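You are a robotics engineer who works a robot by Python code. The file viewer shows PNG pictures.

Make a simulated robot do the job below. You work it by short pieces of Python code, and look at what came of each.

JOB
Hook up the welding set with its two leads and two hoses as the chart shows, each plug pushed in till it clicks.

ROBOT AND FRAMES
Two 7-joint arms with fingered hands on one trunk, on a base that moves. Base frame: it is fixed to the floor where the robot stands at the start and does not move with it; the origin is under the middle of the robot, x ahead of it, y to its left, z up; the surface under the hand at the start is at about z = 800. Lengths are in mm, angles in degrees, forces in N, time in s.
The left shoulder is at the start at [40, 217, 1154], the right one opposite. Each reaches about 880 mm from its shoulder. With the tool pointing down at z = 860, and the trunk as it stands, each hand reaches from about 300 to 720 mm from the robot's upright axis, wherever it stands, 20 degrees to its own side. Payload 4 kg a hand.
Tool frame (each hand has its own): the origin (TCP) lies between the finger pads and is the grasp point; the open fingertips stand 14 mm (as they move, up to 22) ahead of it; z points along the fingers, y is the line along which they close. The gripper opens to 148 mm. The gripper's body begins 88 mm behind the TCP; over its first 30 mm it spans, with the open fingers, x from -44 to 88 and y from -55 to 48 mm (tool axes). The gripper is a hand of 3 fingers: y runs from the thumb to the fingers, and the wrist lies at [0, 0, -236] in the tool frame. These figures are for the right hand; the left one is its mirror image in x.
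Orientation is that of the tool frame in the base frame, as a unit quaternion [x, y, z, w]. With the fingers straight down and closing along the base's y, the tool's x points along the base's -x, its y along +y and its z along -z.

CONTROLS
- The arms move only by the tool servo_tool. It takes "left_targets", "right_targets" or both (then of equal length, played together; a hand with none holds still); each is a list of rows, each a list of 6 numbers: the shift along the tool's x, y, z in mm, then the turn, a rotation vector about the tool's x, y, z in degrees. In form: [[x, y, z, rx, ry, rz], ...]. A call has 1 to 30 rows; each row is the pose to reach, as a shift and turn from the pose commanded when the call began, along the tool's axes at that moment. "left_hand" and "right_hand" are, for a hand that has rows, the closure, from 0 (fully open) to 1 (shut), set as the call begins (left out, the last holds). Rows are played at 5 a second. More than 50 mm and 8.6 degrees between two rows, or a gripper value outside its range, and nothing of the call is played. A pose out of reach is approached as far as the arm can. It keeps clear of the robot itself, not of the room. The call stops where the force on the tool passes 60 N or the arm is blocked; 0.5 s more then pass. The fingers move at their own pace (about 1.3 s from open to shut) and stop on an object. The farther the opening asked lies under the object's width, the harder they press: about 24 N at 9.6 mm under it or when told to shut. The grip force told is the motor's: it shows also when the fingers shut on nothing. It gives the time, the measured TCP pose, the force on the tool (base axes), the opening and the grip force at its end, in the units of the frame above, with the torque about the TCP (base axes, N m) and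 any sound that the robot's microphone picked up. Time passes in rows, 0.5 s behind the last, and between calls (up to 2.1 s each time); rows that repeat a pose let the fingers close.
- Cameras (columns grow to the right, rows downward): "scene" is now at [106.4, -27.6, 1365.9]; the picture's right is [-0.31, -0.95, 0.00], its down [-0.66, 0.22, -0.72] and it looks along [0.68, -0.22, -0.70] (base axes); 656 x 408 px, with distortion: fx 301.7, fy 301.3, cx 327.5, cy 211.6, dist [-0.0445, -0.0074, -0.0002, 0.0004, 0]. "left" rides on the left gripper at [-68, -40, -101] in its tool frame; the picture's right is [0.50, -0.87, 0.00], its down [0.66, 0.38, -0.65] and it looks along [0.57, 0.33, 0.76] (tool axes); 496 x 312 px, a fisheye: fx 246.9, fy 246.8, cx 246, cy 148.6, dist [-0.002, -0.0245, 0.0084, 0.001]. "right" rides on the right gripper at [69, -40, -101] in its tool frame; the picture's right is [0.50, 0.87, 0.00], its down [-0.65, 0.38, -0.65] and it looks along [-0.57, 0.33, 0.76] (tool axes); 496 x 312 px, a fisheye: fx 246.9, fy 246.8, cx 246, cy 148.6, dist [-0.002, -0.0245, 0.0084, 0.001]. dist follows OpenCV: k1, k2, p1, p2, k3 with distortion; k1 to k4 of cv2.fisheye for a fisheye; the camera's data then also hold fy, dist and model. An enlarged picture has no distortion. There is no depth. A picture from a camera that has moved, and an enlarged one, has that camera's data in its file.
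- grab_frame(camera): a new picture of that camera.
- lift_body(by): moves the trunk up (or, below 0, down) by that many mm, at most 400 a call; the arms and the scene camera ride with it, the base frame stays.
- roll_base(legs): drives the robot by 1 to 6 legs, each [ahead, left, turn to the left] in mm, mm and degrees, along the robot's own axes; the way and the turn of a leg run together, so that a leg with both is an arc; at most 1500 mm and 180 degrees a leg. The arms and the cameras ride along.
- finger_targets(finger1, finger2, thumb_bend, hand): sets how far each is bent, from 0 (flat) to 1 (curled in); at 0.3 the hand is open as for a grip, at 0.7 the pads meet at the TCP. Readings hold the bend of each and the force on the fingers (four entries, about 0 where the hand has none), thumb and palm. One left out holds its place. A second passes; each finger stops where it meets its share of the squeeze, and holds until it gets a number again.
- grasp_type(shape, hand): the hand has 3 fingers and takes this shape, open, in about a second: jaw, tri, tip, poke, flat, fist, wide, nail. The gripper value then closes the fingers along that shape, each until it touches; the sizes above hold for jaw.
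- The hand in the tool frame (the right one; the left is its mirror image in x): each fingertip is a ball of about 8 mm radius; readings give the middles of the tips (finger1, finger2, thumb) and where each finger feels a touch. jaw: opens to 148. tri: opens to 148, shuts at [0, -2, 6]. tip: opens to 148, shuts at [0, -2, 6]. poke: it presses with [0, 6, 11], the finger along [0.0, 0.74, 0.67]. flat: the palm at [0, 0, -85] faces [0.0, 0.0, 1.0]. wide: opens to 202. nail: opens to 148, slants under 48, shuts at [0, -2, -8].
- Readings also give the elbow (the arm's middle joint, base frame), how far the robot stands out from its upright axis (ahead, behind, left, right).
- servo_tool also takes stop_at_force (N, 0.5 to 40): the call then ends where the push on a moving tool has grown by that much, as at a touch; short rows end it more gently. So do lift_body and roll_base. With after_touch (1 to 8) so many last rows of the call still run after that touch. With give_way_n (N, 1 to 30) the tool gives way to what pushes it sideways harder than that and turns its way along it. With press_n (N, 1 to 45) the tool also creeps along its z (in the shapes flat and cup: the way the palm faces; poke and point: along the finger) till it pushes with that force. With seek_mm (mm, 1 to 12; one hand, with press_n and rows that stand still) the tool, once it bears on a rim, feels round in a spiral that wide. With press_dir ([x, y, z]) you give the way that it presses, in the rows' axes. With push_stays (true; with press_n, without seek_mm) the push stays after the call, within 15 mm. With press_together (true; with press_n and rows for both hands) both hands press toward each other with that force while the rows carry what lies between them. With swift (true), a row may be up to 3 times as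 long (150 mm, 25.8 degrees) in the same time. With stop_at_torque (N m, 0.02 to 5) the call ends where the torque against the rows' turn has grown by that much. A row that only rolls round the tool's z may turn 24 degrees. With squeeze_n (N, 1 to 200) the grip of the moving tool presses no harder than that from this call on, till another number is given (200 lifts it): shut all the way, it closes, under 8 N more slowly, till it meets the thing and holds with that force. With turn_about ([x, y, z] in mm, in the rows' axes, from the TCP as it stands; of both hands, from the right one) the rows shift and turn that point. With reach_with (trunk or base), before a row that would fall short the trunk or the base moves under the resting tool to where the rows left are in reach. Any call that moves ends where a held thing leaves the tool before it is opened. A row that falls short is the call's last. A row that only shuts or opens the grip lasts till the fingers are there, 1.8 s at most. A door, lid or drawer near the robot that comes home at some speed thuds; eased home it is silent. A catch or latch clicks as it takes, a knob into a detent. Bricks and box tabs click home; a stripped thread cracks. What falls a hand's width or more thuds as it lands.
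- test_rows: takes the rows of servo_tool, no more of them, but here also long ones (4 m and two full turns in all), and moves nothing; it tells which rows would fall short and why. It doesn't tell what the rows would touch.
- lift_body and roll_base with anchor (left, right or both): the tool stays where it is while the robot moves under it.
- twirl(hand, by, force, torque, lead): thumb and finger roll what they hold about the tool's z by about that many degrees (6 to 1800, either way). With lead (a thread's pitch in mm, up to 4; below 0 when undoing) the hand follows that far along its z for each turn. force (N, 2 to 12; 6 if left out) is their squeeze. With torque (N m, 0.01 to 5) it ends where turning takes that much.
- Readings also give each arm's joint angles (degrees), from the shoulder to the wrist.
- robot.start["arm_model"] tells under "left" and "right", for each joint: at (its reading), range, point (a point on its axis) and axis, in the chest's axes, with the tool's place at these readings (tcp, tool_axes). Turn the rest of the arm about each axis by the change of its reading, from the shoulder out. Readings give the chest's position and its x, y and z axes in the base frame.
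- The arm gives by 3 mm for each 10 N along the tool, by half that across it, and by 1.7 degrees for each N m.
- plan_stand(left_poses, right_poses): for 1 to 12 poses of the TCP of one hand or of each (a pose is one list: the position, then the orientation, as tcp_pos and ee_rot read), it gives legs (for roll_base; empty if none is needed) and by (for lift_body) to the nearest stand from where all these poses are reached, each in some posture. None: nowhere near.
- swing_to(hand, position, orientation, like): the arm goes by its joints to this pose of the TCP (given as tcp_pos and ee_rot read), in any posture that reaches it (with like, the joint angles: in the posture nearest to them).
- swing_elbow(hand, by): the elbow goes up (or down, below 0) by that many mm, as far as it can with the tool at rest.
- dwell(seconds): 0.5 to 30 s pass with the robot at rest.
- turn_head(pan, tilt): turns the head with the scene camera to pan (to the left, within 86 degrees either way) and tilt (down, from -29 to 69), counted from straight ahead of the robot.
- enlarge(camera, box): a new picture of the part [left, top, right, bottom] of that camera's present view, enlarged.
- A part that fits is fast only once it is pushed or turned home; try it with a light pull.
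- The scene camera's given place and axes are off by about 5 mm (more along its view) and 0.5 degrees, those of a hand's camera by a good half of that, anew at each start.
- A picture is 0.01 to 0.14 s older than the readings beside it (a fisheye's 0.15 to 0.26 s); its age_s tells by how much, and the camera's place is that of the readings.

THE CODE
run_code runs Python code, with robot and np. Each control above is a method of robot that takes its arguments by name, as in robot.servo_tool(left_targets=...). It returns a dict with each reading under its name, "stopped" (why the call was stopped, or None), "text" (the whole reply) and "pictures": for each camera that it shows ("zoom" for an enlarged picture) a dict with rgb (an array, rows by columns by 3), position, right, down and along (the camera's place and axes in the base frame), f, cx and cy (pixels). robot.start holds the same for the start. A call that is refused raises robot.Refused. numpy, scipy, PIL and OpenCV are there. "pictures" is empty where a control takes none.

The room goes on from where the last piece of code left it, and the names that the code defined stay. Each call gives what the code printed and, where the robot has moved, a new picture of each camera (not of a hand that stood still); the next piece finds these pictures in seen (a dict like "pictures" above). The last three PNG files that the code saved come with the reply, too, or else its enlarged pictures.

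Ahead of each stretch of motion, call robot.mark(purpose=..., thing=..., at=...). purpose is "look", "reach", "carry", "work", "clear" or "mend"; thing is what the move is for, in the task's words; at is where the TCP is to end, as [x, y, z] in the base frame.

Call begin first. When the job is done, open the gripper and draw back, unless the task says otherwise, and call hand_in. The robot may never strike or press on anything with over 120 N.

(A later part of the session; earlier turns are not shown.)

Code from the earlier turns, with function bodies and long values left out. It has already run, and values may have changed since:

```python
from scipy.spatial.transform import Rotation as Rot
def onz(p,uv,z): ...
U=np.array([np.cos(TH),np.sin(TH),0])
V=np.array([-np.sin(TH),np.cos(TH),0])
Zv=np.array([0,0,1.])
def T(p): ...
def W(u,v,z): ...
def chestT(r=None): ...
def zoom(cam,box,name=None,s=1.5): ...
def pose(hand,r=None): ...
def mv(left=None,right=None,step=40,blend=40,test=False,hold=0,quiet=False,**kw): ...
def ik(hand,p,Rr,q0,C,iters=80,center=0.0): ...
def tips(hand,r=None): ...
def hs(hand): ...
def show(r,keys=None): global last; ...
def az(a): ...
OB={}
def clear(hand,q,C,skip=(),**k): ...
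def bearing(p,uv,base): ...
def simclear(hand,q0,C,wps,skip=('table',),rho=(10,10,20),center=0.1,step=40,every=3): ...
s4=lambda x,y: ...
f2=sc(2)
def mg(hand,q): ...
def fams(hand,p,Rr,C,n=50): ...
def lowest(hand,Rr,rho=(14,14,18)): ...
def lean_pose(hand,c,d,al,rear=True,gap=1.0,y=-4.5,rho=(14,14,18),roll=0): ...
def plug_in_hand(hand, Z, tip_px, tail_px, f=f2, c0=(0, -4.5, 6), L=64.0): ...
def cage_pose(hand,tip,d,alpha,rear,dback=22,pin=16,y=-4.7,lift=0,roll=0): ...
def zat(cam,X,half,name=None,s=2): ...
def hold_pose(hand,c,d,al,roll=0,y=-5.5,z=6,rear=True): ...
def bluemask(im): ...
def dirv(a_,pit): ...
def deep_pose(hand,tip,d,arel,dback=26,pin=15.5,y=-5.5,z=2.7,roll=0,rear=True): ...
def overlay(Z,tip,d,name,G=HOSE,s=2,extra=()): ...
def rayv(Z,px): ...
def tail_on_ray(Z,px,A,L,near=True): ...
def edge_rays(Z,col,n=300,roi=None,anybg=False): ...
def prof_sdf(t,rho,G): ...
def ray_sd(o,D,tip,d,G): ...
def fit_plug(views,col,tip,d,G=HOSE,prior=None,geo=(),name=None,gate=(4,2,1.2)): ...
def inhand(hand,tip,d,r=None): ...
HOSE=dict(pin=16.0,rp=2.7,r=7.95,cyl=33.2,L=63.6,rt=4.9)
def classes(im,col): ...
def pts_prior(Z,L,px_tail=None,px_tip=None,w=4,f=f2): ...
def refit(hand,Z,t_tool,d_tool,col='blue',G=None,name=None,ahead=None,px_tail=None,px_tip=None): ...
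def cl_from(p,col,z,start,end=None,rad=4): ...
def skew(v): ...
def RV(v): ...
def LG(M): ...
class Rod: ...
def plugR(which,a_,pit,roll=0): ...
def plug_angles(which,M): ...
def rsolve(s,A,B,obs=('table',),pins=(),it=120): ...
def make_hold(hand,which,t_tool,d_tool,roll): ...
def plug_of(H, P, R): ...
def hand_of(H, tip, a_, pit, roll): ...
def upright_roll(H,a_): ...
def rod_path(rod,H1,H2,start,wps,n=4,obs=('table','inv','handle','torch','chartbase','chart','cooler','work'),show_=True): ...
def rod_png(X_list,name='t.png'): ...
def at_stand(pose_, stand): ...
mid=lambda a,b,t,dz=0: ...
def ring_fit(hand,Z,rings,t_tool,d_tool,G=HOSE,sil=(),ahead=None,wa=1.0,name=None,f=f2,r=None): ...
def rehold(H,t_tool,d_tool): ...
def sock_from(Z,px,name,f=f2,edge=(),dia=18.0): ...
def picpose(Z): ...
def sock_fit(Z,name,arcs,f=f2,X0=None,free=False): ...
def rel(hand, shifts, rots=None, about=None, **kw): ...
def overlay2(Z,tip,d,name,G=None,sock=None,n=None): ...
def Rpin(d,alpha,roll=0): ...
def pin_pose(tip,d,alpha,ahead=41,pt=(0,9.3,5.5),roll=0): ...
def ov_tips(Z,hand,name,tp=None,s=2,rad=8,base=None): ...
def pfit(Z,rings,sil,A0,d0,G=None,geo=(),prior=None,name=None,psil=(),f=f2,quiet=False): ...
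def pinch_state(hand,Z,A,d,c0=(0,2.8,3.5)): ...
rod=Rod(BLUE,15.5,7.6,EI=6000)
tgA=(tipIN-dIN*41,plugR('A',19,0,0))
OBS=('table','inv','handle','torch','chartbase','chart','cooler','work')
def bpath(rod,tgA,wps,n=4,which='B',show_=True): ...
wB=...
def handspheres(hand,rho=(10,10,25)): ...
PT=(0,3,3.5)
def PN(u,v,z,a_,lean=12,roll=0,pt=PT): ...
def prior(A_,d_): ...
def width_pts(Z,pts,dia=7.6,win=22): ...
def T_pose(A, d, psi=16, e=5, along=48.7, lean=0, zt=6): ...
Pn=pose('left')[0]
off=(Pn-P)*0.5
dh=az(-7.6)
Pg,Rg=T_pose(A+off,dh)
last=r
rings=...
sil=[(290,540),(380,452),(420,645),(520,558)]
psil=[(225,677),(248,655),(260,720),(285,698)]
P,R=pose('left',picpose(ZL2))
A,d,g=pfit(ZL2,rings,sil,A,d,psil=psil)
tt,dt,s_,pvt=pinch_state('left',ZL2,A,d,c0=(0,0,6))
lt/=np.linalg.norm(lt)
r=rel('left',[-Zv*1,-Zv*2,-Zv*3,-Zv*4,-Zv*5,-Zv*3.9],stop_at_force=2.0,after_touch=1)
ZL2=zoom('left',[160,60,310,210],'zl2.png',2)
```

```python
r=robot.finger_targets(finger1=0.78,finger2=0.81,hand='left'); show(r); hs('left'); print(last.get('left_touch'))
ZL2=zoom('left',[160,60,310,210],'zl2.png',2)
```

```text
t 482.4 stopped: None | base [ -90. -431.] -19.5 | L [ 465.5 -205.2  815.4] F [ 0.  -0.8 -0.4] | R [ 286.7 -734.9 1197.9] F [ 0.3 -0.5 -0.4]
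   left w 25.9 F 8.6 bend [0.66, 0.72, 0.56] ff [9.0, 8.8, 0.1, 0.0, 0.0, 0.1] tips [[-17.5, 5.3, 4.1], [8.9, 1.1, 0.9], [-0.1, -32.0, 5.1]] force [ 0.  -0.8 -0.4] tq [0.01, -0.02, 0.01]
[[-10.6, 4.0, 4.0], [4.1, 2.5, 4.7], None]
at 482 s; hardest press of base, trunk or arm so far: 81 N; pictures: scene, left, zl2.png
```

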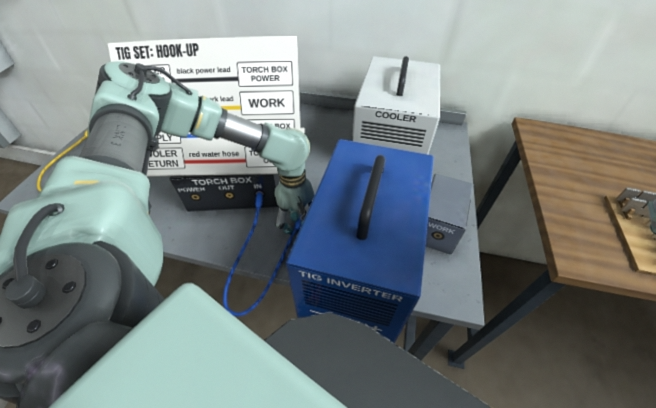

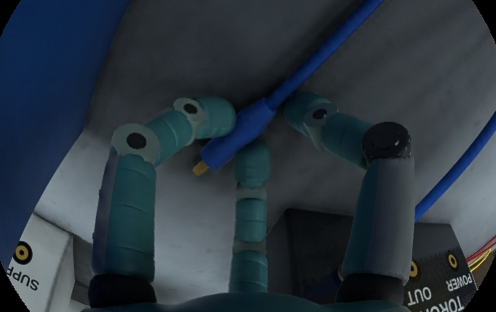

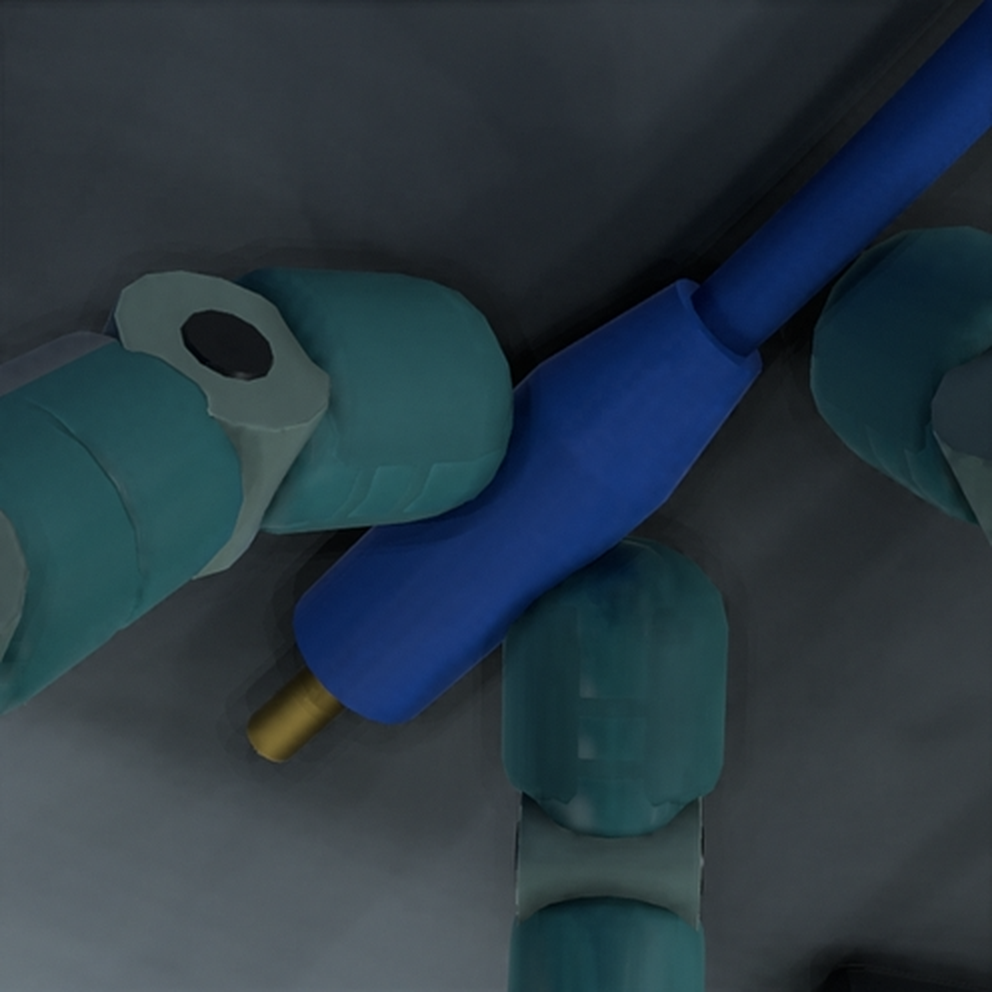

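```python
rings={'tail':[(682,280),(678,298),(690,326),(720,356),(752,371)],'face':[(298,608),(298,648),(326,690),(366,717),(405,722)],'cone':[(546,360),(668,497)],'tip':[(247,730),(257,752),(279,763)]}
sil=[(330,571),(360,540),(450,686),(495,647),(630,533)]; psil=[(275,693),(300,672),(310,737),(335,714)]
P,R=pose('left',picpose(ZL2))
A,d,g=pfit(ZL2,rings,sil,A,d,psil=psil)
tt,dt,s_,pvt=pinch_state('left',ZL2,A,d,c0=(-4,3.2,3)); print(T(P))
def tipsrel(hand,tt,dt):
    lt=np.cross(dt,[0,0,1.]); lt/=np.linalg.norm(lt); ut=np.cross(dt,lt)
    for t in last[hand+'_fingertips']: w=np.array(t)-tt; print('   behind tip %.1f left %.1f above %.1f'%(-w@dt,w@lt,w@ut))
tipsrel('left',tt,dt)
def TN(u,v,z,a_,lean=0,psi=16,pt=None):   # a_: plug azimuth at in-hand yaw psi; (u,v,z): pinch point
    d=az(a_); l=np.cross(Zv,d); Rr=Rot.from_rotvec(-l*np.radians(lean))*Rot.from_rotvec(-Zv*np.radians(psi))*Rpin(d,0)
    return W(u,v,z)-Rr.apply(pvt if pt is None else pt),Rr
C=chestT(); qL=np.array(last['left_joint angles'])
carry=[TN(458,-216,860,-7,3),TN(458,-220,930,-6,8),TN(480,-224,1025,-5,12),TN(530,-241,1046,-3,12),TN(600,-283,1036,0,12),TN(645,-322,970,5,12),TN(660,-340,890,10,13),TN(664,-345,862,12,14)]
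simclear('left',qL,C,carry,rho=(18,10,32),step=28,every=3)
```

```text
pfit rms 0.17 tip [ 507.1 -215.   813.5] az -7.2 pitch 2.5 {}
  in hand: tip [ 9.  40.6  2.8] a_rel -2.8 yaw 16.6 ahead 39.5 pivot [-2.3  2.8  4.7]
[ 466.3 -206.9  816.5]
   behind tip 41.4 left -15.3 above 0.7
   behind tip 37.8 left 11.2 above 3.7
   behind tip 72.2 left 12.0 above 1.2
0 tcp [ 460. -207.  832.] err 0 q [  89.   61. -122.   99.  101.  -67.   56.] mg 25 elb [ 316.  -18. 1219.] [(16, 'chartbase', 'finger'), (17, 'chart', 'finger')]
3 tcp [ 456. -216.  914.] err 0 q [  99.   66. -119.  112.  101.  -78.   67.] mg 28 elb [ 294.    9. 1249.] [(14, 'inv', 'cam'), (25, 'chart', 'finger')]
6 tcp [ 470. -219.  995.] err 0 q [ 109.   68. -117.  115.  109.  -88.   71.] mg 29 elb [ 283.   19. 1278.] [(17, 'inv', 'finger'), (59, 'chart', 'finger')]
9 tcp [ 525. -239. 1045.] err 0 q [ 112.   61. -115.  103.  116.  -91.   69.] mg 32 elb [ 308.  -15. 1304.] [(16, 'inv', 'finger'), (48, 'chart', 'finger')]
12 tcp [ 594. -279. 1034.] err 0 q [ 106.   49. -113.   83.  118.  -88.   63.] mg 34 elb [ 350.  -83. 1301.] [(21, 'inv', 'finger'), (51, 'chart', 'finger')]
15 tcp [ 637. -316.  975.] err 0 q [  97.   39. -112.   67.  116.  -82.   61.] mg 35 elb [ 377. -146. 1265.] [(21, 'inv', 'cam'), (50, 'cooler', 'finger')]
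18 tcp [ 655. -336.  898.] err 0 q [  88.   31. -112.   55.  111.  -74.   61.] mg 35 elb [ 386. -192. 1215.] [(34, 'cooler', 'finger'), (39, 'inv', 'cam')]
20 tcp [ 660. -343.  866.] err 0 q [  84.   28. -112.   50.  109.  -70.   61.] mg 35 elb [ 386. -211. 1193.] [(31, 'cooler', 'finger'), (34, 'inv', 'fore')]
worst (12, 'inv', 'cam', 4)
at 482 s; hardest press of base, trunk or arm so far: 81 N; pictures: none, as the robot has not moved
```

```python
robot.mark(purpose='carry',thing='blue water hose to COOLER SUPPLY',at=[float(x) for x in carry[-1][0]])
r=mv(left=carry[:5],step=26,blend=35,quiet=True); print(r['stopped'],r.get('heard')); hs('left'); print(last.get('left_touch'))
ZL2=zoom('left',[160,40,340,220],'zl2.png',2)
```

```text
left at [ 594.8 -280.2 1041.5] err [-2.2 -0.2  1.3] deg 0.2 elbow [ 345.6  -83.  1310.6] q [109.4, 48.9, -115.6, 84.6, 118.9, -87.1, 63.4]
None None
   left w 25.8 F 8.2 bend [0.66, 0.72, 0.56] ff [8.3, 8.4, 0.0, 0.0, 0.0, 0.1] tips [[-15.8, 5.1, 4.0], [9.1, 0.7, -0.3], [-0.1, -32.0, 5.1]] force [-0.8 -0.5 -1.4] tq [0.02, 0.02, -0.02]
[[-11.0, 4.1, 4.4], [4.0, 2.7, 3.6], None]
at 486 s; hardest press of base, trunk or arm so far: 81 N; pictures: scene, left, zl2.png
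```

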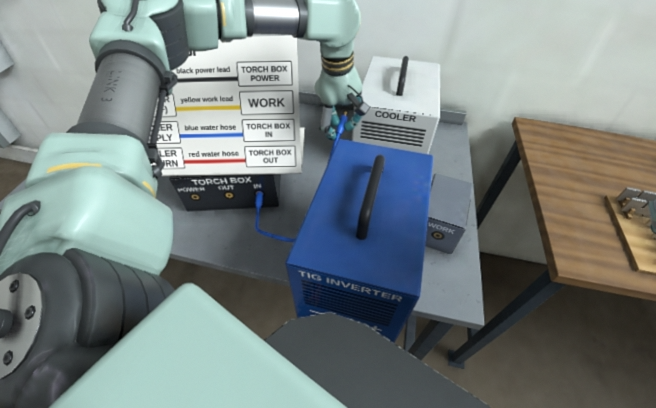

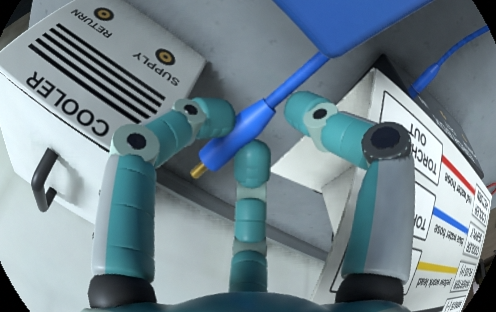

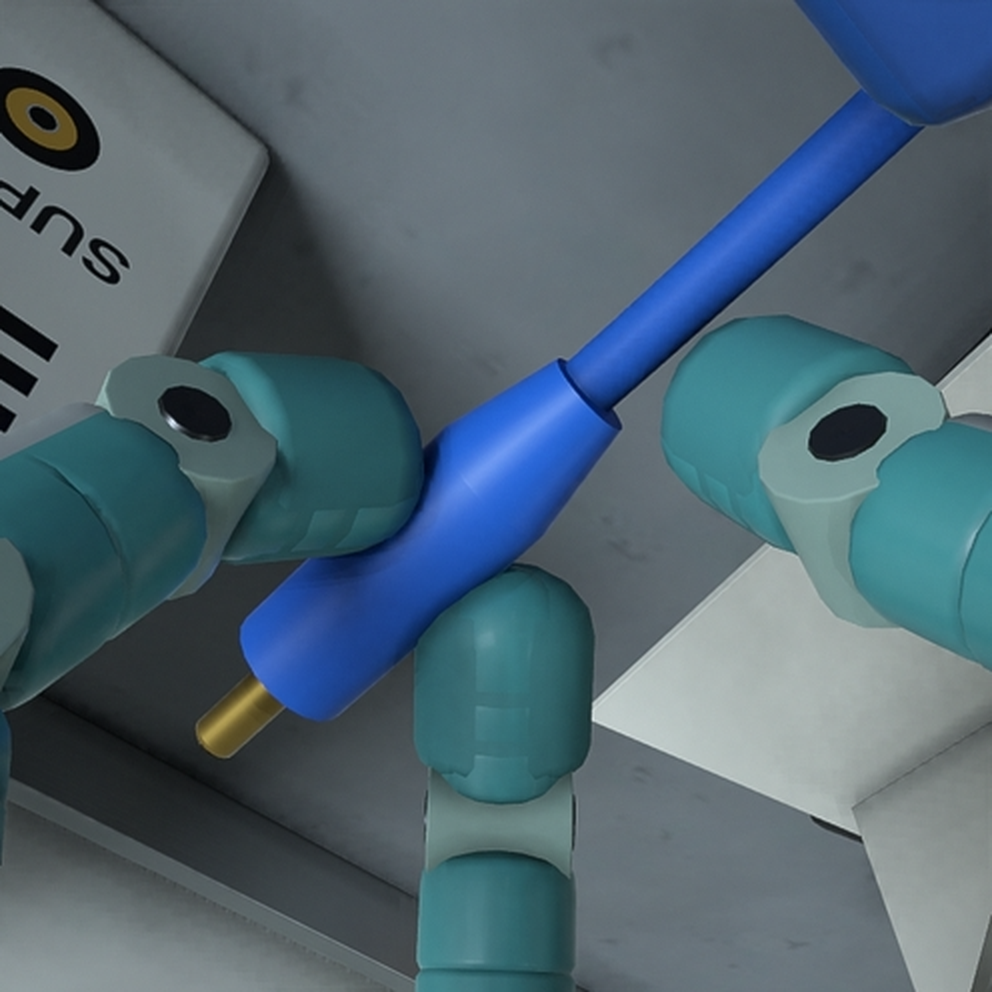

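```python
rings={'tail':[(558,359),(565,378),(588,407),(620,429)],'face':[(241,630),(245,660),(270,692),(305,716),(335,717)],'cone':[(444,429),(548,531)],'tip':[(195,725),(204,746),(228,758)]}
sil=[(270,596),(300,566),(370,686),(410,652)]; psil=[(220,698),(245,677),(255,736),(280,712)]
P,R=pose('left',picpose(ZL2))
A,d,g=pfit(ZL2,rings,sil,P+R.apply(tt),R.apply(dt),psil=psil,prior=lambda A_,d_:[0.3*(R.inv().apply(A_-d_*39.5-P)[0]+3)])
tt,dt,s_,pvt2=pinch_state('left',ZL2,A,d,c0=(-4,3.2,3)); tipsrel('left',tt,dt)
for w in ([(600,-283,1036,0,22),(635,-280,1000,0,22),(642,-283,940,0,22),(648,-295,890,0,18),(655,-320,868,0,10),(664,-345,862,0,5)],):
    r3,XS=bpath(rod,tgA,wB[:5]+w,n=3)
```

```text
pfit rms 0.21 tip [ 636.  -285.8 1050.6] az -1.9 pitch 19.7 {}
  in hand: tip [ 7.4 40.8 -0.8] a_rel -7.6 yaw 14.1 ahead 39.4 pivot [-2.2  2.9  4.4]
   behind tip 40.6 left -13.7 above 0.5
   behind tip 38.2 left 11.5 above 4.6
   behind tip 72.5 left 10.7 above 3.7
[ 432. -232.  810.  -17.    0.] m(roll,pitch,yaw) [ 2. -2. -6.] f [ 0.2 -0.  -0.2] other 33.0 umin [195. -99. 792.] ['table', 'torch']
[ 440. -235.  900.  -17.    5.] m(roll,pitch,yaw) [  1. -29.   1.] f [ 0.   0.  -0.4] other 21.0 umin [ 199. -145.  798.] ['torch']
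[ 470. -245. 1010.  -15.   12.] m(roll,pitch,yaw) [ -1. -34.   9.] f [-0.2  0.  -0.5] other 20.0 umin [ 216. -213.  889.] ['torch']
[ 530. -255. 1025.  -15.   12.] m(roll,pitch,yaw) [ -0. -27.  18.] f [-0.3 -0.  -0.5] other 39.0 umin [ 256. -236.  921.] ['torch']
[ 600. -283. 1036.    0.   22.] m(roll,pitch,yaw) [ -4.   3. -19.] f [-0.5  0.3 -0.4] other 56.0 umin [ 307. -257.  970.] ['inv', 'torch']
[ 635. -280. 1000.    0.   22.] m(roll,pitch,yaw) [ -6.  19. -19.] f [-0.6  0.3 -0.3] other 54.0 umin [ 330. -239.  966.] ['inv', 'torch']
[ 642. -283.  940.    0.   22.] m(roll,pitch,yaw) [ -9.  35. -22.] f [-0.7  0.3 -0.2] other 35.0 umin [ 330. -225.  928.] ['inv', 'torch']
[ 648. -295.  890.    0.   18.] m(roll,pitch,yaw) [  9.   4. -34.] f [-0.8  0.4 -0.4] other 12.0 umin [ 328. -230.  824.] ['inv', 'table', 'torch']
[ 655. -320.  868.    0.   10.] m(roll,pitch,yaw) [ 10.  -5. -60.] f [-0.7  0.8 -0.3] other 11.0 umin [ 331. -232.  827.] ['inv', 'table', 'torch']
[ 664. -345.  862.    0.    5.] m(roll,pitch,yaw) [ 14. -13. -83.] f [-0.4  1.  -0.3] other 15.0 umin [ 339. -212.  840.] ['inv', 'table', 'torch']
at 486 s; hardest press of base, trunk or arm so far: 81 N; pictures: none, as the robot has not moved
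```

```python
C=chestT(); qL=np.array(last['left_joint angles'])
down=[TN(636,-296,1022,2,16),TN(656,-316,960,6,19),TN(662,-336,895,10,18),TN(664,-345,860,12,16)]
simclear('left',qL,C,down,rho=(18,10,32),step=20,every=0)
r=mv(left=down,step=18,blend=30,quiet=True,hold=2); print(r['stopped'],r.get('heard')); hs('left'); print(last.get('left_touch'))
ZL2=zoom('left',[150,50,330,230],'zl2.png',2)
```

```text
worst (19, 'inv', 'cam', 5)
left at [ 660.  -337.5  890.8] err [-0.2  5.2 26.9] deg 2.1 elbow [ 383.  -184.1 1223.6] q [89.1, 33.0, -114.7, 60.7, 104.7, -69.0, 66.3]
stopped in row 14 (left hand): the held thing left the tool; the commanded pose is now the measured one None
   left w 22.6 F 0.2 bend [0.71, 0.75, 0.56] ff [0.0, 0.0, 0.0, 0.1, 0.1, 0.0] tips [[-8.8, 4.3, 0.8], [1.5, 0.7, -3.3], [-0.1, -32.0, 5.1]] force [-0.1 -0.1 -0.2] tq [0.0, 0.02, 0.01]
None
at 489 s; hardest press of base, trunk or arm so far: 81 N; pictures: scene, left, zl2.png
```

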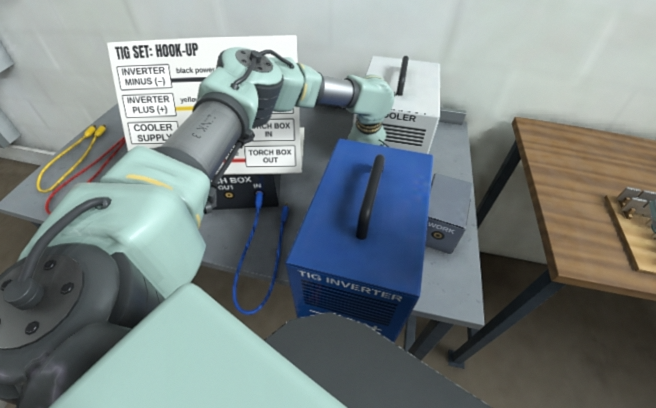

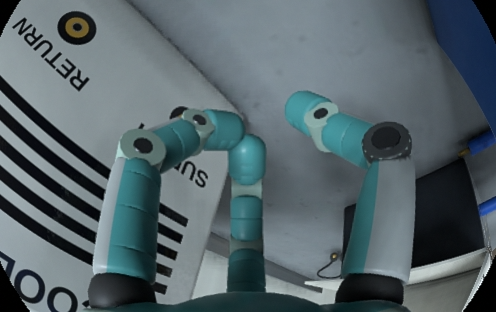

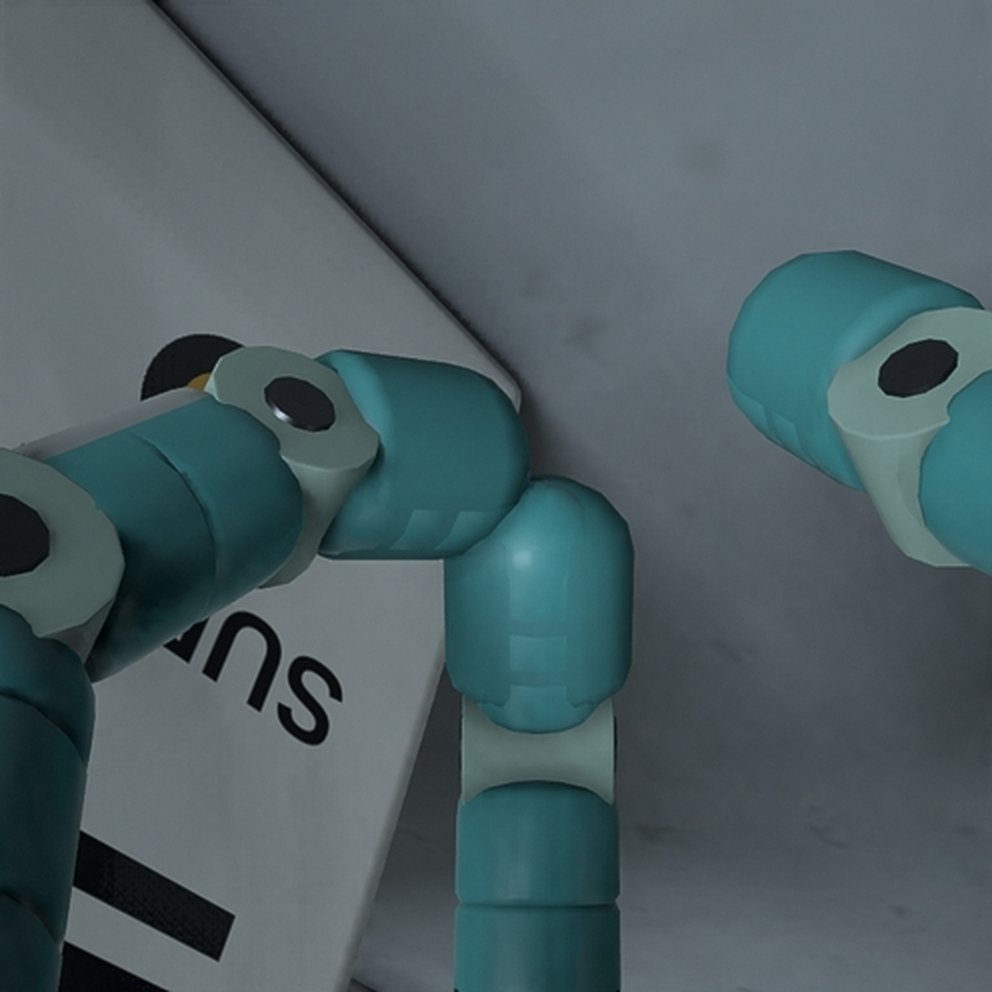

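```python
import inspect
P=robot.grab_frame(camera='scene')
from PIL import Image
Image.fromarray(P['pictures']['scene']['rgb']).resize((1312,816),Image.LANCZOS).save('sc.png')
P2=robot.grab_frame(camera='left')
Image.fromarray(P2['pictures']['left']['rgb']).resize((992,624),Image.LANCZOS).save('lf.png')
```

```text
at 489 s; hardest press of base, trunk or arm so far: 81 N; pictures: sc.png, lf.png
```

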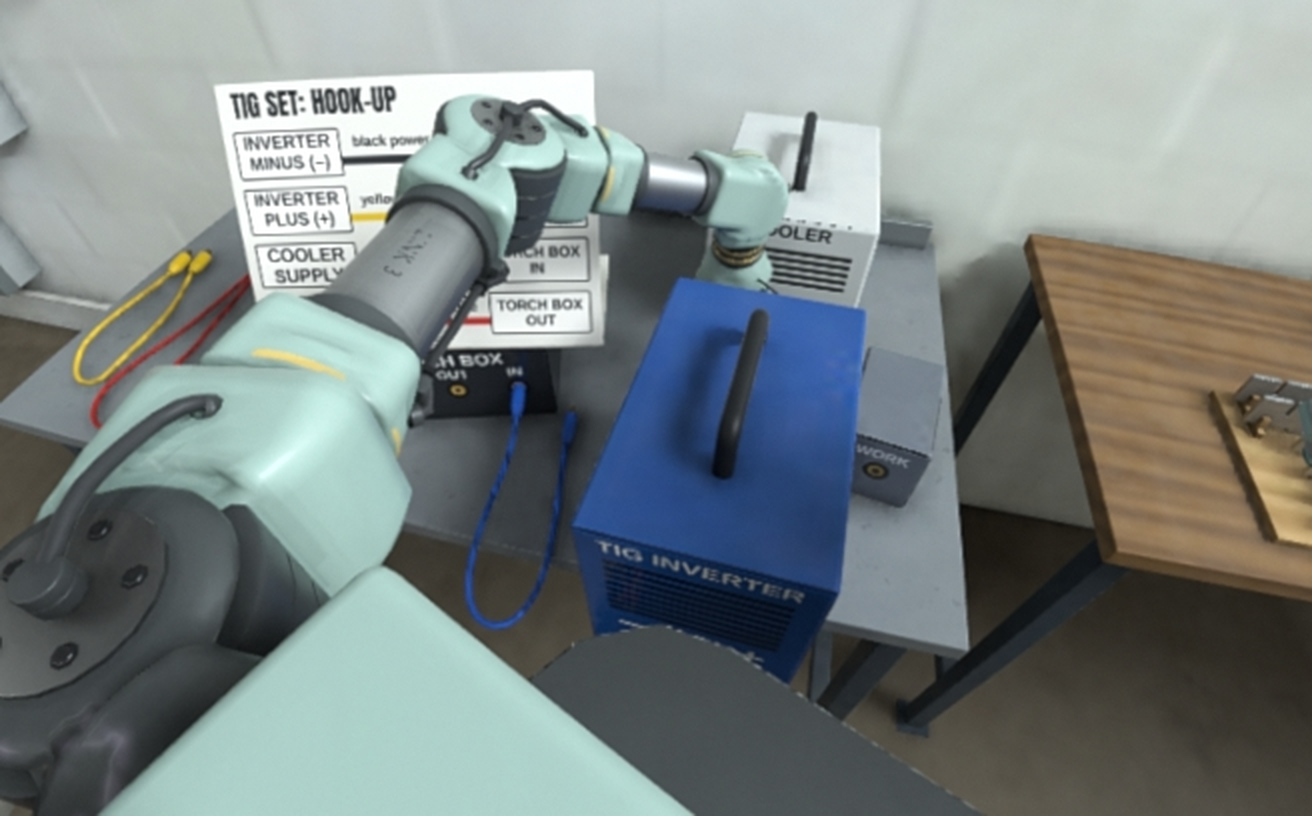

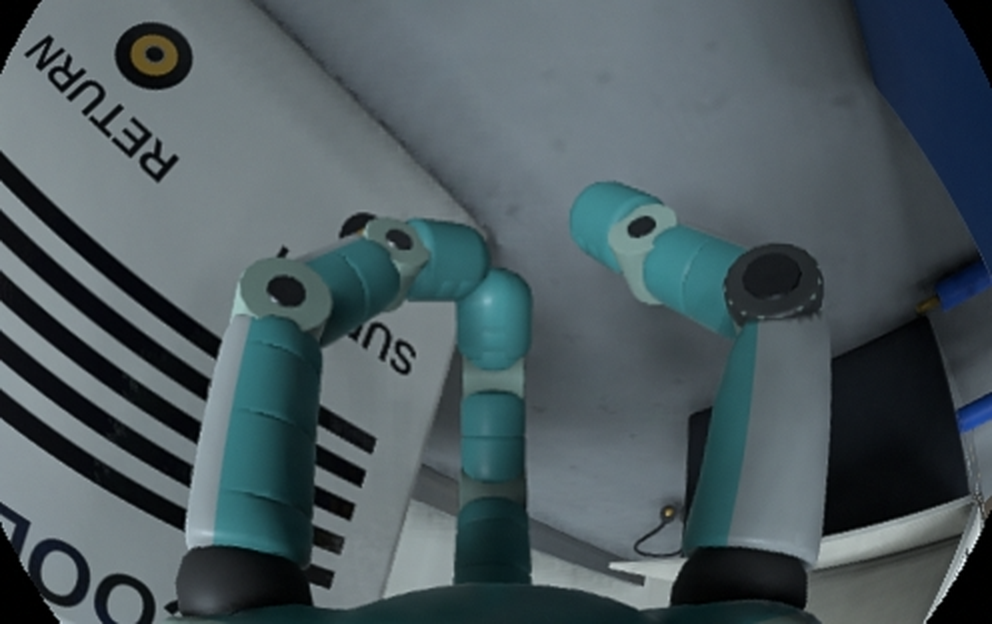

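```python
Z=zoom('scene',[215,165,325,325],'z1.png',2)
print(Z['rgb'].shape)
Z2=zoom('scene',[250,185,310,245],'z2.png',2)
print(Z2['rgb'].shape)
print(last['left_joint angles'])
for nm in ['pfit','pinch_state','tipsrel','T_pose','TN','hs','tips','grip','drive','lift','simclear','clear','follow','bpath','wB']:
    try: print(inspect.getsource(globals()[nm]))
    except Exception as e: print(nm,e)
```

```text
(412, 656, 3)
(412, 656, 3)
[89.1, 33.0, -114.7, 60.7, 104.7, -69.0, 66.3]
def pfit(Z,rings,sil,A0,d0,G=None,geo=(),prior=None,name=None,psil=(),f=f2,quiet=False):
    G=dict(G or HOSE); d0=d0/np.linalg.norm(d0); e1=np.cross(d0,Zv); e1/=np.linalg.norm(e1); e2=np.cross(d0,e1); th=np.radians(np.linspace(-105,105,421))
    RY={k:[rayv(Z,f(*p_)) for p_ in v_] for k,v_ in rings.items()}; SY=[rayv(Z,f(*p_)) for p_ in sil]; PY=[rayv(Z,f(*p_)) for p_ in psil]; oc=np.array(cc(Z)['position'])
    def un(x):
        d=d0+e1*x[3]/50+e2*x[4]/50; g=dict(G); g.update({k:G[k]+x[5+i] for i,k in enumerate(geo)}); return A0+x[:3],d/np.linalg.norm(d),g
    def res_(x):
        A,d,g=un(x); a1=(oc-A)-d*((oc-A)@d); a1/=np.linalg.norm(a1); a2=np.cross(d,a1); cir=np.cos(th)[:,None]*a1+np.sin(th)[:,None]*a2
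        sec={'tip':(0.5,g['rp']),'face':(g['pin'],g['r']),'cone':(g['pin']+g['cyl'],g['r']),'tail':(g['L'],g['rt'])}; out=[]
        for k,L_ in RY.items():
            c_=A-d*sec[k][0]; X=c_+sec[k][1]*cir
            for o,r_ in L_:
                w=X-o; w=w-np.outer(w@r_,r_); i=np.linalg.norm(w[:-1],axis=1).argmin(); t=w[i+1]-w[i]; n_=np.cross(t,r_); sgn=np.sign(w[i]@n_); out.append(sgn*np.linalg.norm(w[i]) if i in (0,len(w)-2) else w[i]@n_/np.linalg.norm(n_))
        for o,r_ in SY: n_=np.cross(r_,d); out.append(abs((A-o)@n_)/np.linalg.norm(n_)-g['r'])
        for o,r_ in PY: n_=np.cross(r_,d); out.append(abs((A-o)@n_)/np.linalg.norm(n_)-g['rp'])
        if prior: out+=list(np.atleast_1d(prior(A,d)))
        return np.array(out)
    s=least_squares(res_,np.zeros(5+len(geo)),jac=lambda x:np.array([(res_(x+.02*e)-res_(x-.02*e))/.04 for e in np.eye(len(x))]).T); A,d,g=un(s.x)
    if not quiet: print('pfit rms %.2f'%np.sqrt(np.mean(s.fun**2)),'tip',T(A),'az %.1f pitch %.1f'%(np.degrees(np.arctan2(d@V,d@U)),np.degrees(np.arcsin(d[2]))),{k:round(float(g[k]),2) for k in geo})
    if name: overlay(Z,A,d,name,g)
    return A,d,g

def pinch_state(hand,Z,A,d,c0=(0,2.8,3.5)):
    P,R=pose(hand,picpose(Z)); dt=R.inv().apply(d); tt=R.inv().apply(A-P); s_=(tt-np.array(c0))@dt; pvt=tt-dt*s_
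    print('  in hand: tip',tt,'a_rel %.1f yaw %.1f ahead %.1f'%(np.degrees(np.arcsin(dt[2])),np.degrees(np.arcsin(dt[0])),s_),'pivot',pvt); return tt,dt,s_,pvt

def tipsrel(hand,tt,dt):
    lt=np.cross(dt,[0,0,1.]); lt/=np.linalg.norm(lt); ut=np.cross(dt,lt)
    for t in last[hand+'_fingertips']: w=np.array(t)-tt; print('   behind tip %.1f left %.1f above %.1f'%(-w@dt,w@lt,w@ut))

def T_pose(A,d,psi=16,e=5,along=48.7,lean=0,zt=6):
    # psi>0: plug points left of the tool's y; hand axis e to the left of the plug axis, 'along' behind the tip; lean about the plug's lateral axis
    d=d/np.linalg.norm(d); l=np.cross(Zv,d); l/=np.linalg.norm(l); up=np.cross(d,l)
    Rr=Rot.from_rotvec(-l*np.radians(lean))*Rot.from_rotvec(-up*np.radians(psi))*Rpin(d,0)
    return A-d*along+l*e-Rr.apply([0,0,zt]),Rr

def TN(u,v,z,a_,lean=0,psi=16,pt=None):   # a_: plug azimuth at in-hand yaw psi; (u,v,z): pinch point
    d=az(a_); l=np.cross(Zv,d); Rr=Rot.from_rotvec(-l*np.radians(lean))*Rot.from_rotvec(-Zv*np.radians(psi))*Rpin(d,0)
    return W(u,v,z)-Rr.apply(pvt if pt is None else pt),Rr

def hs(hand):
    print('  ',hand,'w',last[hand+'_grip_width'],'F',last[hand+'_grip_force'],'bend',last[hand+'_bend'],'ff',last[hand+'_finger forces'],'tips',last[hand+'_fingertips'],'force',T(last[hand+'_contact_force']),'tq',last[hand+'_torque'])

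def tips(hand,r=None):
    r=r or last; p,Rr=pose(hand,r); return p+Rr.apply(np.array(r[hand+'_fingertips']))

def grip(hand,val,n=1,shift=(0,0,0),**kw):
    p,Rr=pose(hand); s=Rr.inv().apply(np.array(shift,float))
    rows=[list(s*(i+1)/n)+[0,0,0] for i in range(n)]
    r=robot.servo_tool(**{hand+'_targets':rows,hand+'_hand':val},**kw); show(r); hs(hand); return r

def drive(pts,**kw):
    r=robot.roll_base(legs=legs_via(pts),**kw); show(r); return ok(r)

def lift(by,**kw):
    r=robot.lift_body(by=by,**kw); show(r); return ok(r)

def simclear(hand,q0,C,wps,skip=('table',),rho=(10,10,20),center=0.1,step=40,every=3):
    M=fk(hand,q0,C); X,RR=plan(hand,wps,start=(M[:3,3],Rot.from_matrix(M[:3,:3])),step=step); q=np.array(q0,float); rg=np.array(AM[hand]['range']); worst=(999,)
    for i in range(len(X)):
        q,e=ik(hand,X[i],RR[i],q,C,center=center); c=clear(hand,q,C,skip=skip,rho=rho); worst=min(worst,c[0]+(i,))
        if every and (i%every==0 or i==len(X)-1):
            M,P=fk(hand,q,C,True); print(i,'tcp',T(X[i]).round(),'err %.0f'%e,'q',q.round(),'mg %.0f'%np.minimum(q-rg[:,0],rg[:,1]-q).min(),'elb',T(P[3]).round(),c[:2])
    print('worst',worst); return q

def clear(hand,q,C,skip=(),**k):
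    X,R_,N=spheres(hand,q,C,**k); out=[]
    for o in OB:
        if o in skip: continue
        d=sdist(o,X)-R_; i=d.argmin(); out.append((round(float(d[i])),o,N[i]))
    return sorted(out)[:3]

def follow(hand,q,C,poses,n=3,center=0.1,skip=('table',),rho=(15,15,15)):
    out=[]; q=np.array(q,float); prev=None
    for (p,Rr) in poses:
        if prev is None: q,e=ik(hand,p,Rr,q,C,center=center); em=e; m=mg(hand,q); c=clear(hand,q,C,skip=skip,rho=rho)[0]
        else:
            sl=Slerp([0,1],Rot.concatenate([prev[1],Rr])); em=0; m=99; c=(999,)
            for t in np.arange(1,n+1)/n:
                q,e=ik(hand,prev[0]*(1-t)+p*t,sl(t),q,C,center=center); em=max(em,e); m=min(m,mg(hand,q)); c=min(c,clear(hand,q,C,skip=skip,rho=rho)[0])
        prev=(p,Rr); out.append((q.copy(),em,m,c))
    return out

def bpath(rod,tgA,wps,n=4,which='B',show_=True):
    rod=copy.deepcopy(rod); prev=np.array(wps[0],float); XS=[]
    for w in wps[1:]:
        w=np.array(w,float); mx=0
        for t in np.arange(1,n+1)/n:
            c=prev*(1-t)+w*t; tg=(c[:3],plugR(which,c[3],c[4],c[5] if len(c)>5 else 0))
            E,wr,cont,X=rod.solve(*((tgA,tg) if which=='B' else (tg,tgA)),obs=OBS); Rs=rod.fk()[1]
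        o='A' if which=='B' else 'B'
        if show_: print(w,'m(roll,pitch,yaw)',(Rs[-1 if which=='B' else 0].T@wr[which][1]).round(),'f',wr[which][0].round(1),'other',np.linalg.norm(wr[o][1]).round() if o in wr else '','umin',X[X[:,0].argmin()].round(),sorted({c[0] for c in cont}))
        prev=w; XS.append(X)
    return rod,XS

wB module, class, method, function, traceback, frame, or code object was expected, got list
at 489 s; hardest press of base, trunk or arm so far: 81 N; pictures: z1.png, z2.png
```

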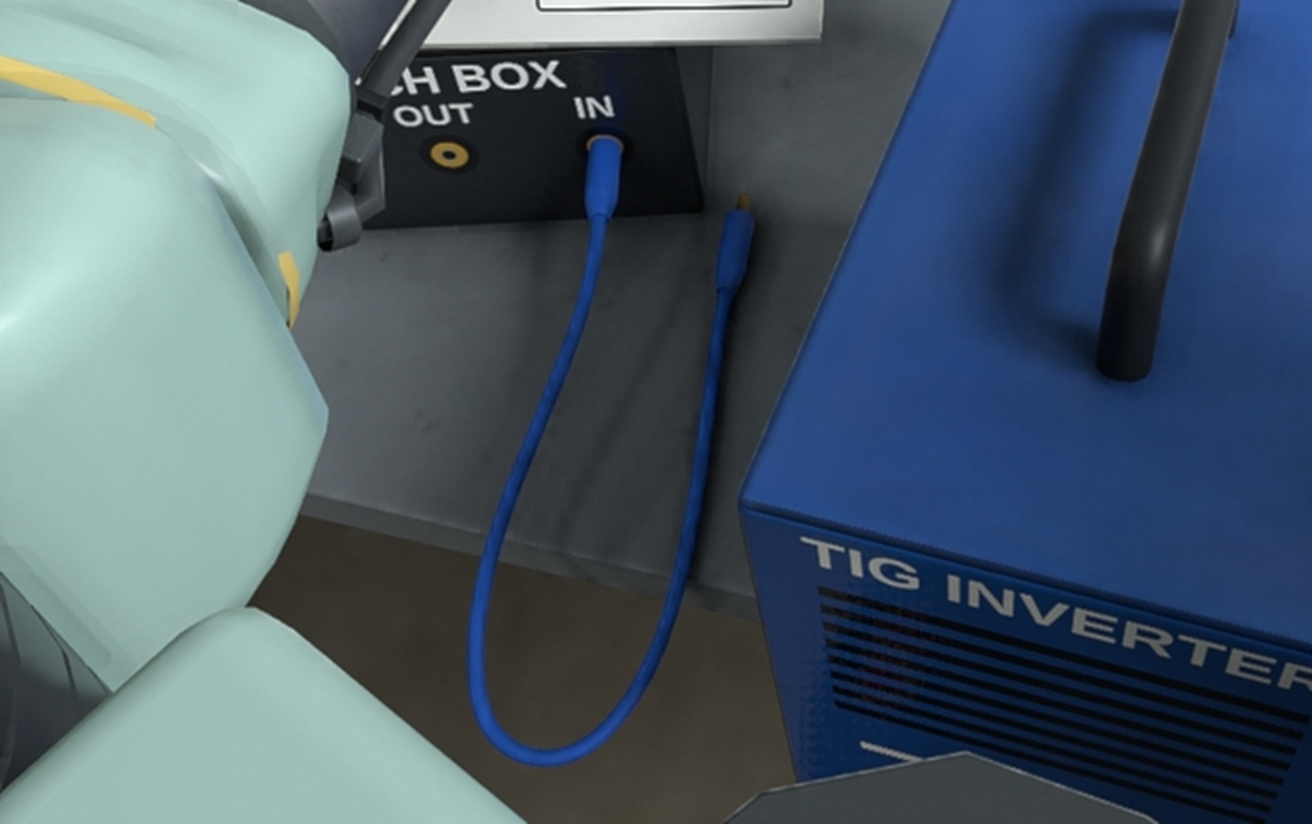

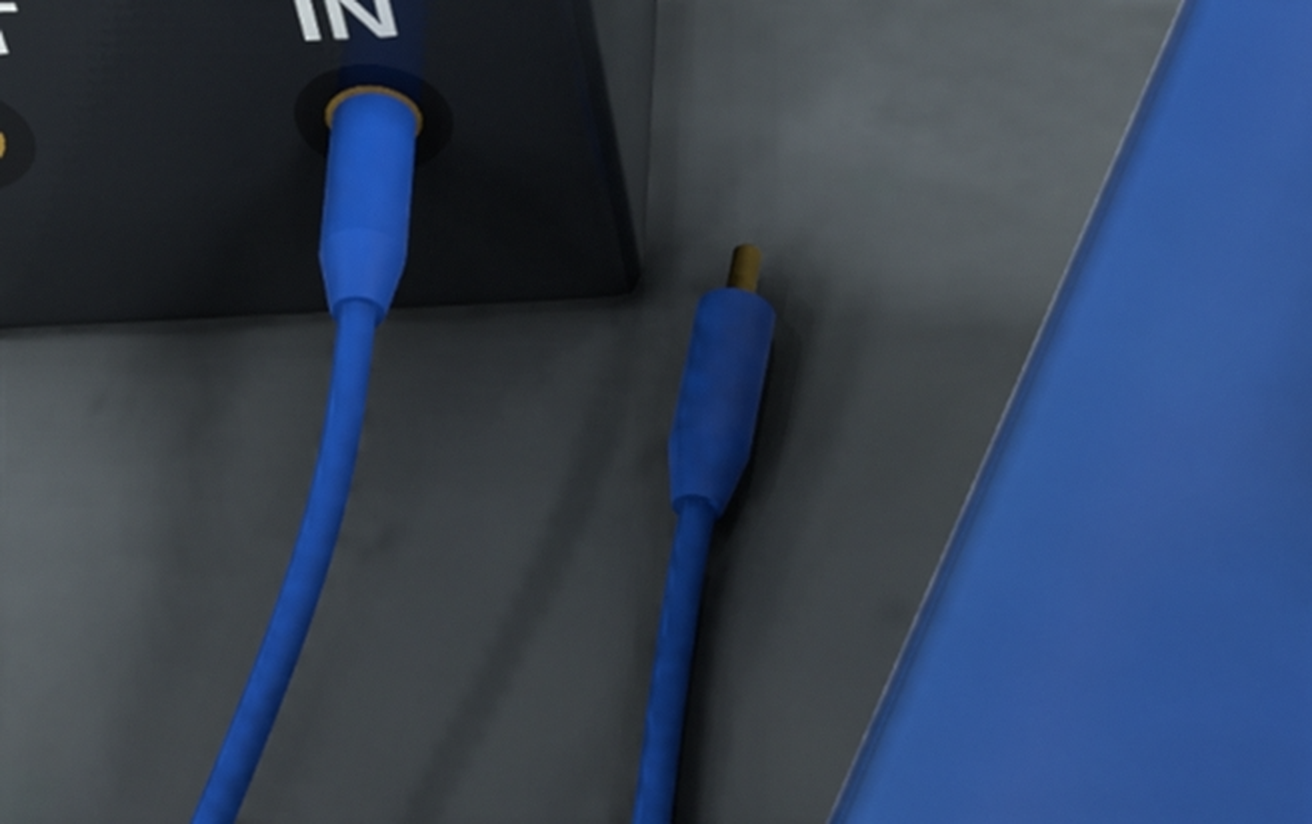

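```python
tipB=onz(Z2,f2(747,247),809); tailB=onz(Z2,f2(697,508),807); faceB=onz(Z2,f2(738,305),809)
print('tip',T(tipB),'face',T(faceB),'tail',T(tailB),np.linalg.norm(tipB-tailB))
dB=(tipB-tailB); dB[2]=0; dB/=np.linalg.norm(dB); print('az',np.degrees(np.arctan2(dB@V,dB@U)))
print('corner',T(onz(Z2,f2(640,290),801)), 'box bottom left',T(onz(Z2,f2(0,326),801)))
print('IN',T(onz(Z2,f2(374,112),860.5)))
print(OB)
print(PT, HOSE)
```

```text
tip [ 522.4 -160.7  809. ] face [ 507.2 -164.3  809. ] tail [ 457.6 -173.8  807. ] 66.18001863632915
az 11.381954552764707
corner [ 512.1 -140.3  801. ] box bottom left [469.4 -17.5 801. ]
IN [ 495.2 -100.   860.5]
{'inv': (array([ 370.2, -393.5,  926. ]), array([[1., 0., 0.],
       [0., 1., 0.],
       [0., 0., 1.]]), array([158.,  99., 125.])), 'handle': (array([ 370.2, -393.5, 1078. ]), array([[1., 0., 0.],
       [0., 1., 0.],
       [0., 0., 1.]]), array([93., 11., 26.])), 'cooler': (array([ 874., -397.,  911.]), array([[ 1., -0.,  0.],
       [ 0.,  1.,  0.],
       [ 0.,  0.,  1.]]), array([154., 105., 109.])), 'chandle': (array([ 874., -397., 1045.]), array([[ 1., -0.,  0.],
       [ 0.,  1.,  0.],
       [ 0.,  0.,  1.]]), array([90., 11., 26.])), 'work': (array([ 557., -566.,  855.]), array([[ 1. ,  0.1,  0. ],
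       [-0.1,  1. , -0. ],
       [-0. ,  0. ,  1. ]]), array([78., 49., 54.])), 'table': (array([665.,  25., 779.]), array([[ 1., -0.,  0.],
       [ 0.,  1.,  0.],
       [ 0.,  0.,  1.]]), array([380., 705.,  22.])), 'torch': (array([555.7,  15.6, 866. ]), array([[ 0.9, -0.3,  0. ],
       [ 0.3,  0.9,  0. ],
       [ 0. ,  0. ,  1. ]]), array([ 97., 134.,  65.])), 'chartbase': (array([558.7,  20.9, 933. ]), array([[ 1. , -0.3,  0. ],
       [ 0.3,  1. ,  0. ],
       [ 0. ,  0. ,  1. ]]), array([100., 212.,   3.])), 'chart': (array([ 539. ,   13.5, 1065. ]), array([[ 0.5, -0.3, -0.8],
       [ 0.2,  1. , -0.3],
       [ 0.9,  0. ,  0.5]]), array([149.4, 212. ,   3. ]))}
(0, 3, 3.5) {'pin': 15.3, 'rp': 2.7, 'r': 7.95, 'cyl': 33.3, 'L': 62.7, 'rt': 4.9}
at 489 s; hardest press of base, trunk or arm so far: 81 N; pictures: none, as the robot has not moved
```

```python
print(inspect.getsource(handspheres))
hs('left')
print(last['text'])
import types
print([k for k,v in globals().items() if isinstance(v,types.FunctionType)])
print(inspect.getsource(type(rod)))
```

```text
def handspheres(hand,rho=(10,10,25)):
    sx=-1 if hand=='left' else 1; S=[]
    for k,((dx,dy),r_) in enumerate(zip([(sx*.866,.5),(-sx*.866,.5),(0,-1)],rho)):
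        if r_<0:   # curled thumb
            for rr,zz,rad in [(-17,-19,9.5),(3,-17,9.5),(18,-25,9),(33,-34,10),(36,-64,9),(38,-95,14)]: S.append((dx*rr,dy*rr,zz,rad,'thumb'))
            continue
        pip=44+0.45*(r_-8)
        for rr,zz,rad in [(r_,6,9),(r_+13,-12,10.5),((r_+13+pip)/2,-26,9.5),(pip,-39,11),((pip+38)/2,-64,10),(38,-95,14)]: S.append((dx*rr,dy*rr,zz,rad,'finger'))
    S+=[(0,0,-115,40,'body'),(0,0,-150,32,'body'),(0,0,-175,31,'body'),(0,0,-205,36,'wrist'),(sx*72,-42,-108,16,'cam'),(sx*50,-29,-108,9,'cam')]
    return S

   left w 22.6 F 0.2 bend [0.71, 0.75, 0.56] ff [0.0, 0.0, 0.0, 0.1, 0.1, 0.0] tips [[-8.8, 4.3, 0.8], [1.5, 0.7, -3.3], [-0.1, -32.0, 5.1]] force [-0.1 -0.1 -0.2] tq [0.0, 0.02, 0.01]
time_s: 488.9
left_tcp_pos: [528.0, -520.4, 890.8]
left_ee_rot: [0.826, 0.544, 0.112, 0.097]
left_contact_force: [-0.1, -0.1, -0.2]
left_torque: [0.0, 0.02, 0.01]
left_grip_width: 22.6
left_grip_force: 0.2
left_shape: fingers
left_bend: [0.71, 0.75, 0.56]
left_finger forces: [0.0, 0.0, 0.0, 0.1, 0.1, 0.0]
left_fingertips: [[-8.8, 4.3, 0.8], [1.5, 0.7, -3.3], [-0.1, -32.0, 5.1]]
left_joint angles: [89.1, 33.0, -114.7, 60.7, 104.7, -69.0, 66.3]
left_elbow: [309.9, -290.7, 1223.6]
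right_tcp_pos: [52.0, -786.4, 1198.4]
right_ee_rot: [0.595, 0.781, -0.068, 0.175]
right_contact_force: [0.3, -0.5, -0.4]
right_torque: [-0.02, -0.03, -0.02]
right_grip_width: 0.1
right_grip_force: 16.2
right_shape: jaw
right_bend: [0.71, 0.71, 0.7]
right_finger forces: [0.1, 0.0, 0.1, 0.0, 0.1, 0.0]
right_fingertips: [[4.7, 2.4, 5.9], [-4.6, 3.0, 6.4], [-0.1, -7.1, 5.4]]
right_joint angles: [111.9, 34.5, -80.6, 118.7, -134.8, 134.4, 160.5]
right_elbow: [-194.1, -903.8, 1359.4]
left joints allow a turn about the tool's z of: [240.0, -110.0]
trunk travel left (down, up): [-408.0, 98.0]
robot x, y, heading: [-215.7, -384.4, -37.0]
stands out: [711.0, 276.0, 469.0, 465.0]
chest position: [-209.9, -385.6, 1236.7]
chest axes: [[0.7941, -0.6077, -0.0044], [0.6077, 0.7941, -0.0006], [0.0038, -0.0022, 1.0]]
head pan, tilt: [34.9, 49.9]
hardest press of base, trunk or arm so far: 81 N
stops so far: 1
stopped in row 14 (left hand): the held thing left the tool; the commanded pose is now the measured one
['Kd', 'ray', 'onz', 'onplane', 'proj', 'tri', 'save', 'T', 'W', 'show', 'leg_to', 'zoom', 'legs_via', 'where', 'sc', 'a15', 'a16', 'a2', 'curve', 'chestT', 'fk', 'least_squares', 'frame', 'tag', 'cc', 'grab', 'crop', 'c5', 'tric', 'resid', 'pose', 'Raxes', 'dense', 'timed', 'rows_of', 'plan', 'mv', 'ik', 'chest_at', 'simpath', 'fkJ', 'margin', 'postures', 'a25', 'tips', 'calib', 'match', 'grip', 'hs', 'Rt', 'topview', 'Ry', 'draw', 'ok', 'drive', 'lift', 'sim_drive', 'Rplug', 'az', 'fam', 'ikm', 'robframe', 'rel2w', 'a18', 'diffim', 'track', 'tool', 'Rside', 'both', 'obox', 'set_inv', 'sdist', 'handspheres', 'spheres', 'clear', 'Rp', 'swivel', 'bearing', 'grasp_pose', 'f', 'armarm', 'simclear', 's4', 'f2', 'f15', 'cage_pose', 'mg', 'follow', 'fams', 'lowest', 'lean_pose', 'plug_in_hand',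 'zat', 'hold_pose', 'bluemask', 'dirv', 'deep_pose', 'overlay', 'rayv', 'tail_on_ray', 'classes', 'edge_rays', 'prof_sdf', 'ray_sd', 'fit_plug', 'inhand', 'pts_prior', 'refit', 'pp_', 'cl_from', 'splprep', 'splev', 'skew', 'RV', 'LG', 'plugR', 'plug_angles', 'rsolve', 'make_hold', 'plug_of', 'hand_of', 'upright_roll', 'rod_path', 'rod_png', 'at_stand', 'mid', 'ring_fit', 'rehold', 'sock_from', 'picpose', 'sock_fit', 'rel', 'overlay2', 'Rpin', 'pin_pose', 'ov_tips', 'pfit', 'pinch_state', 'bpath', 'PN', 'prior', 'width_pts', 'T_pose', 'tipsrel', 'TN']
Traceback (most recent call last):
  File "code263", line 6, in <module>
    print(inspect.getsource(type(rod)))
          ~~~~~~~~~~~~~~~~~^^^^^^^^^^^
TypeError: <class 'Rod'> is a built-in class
at 489 s; hardest press of base, trunk or arm so far: 81 N; pictures: none, as the robot has not moved
```

```python
print({k:(v if np.size(v)<8 else np.shape(v)) for k,v in vars(rod).items()})
print(tgA, wB, OBS.keys() if hasattr(OBS,'keys') else OBS)
```

```text
{'rest': (21, 3, 3), 'len': (22,), 'k': array([177.8, 222.3, 222.3]), 'n': 22, 'L': np.float64(539.9270270451461), 'wt': (23,), 'rad': (23,), 'rel': (21, 3, 3), 'x0': array([508. , -86.4, 860.3]), 'R0': (3, 3), 'rest_ang': (22,)}
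(array([469.3, -99.7, 860.5]), array([[-0.9,  0.3,  0. ],
       [-0.3, -0.9,  0. ],
       [ 0. ,  0. ,  1. ]])) [(426, -261, 809, -28, 0), (432, -232, 810, -17, 0), (440, -235, 900, -17, 5), (470, -245, 1010, -15, 12), (530, -255, 1025, -15, 12), (600, -290, 1020, -15, 12), (650, -330, 960, -10, 8), (665, -345, 870, 0, 5), (693, -345, 864, 1.5, 0)] ('table', 'inv', 'handle', 'torch', 'chartbase', 'chart', 'cooler', 'work')
at 489 s; hardest press of base, trunk or arm so far: 81 N; pictures: none, as the robot has not moved
```

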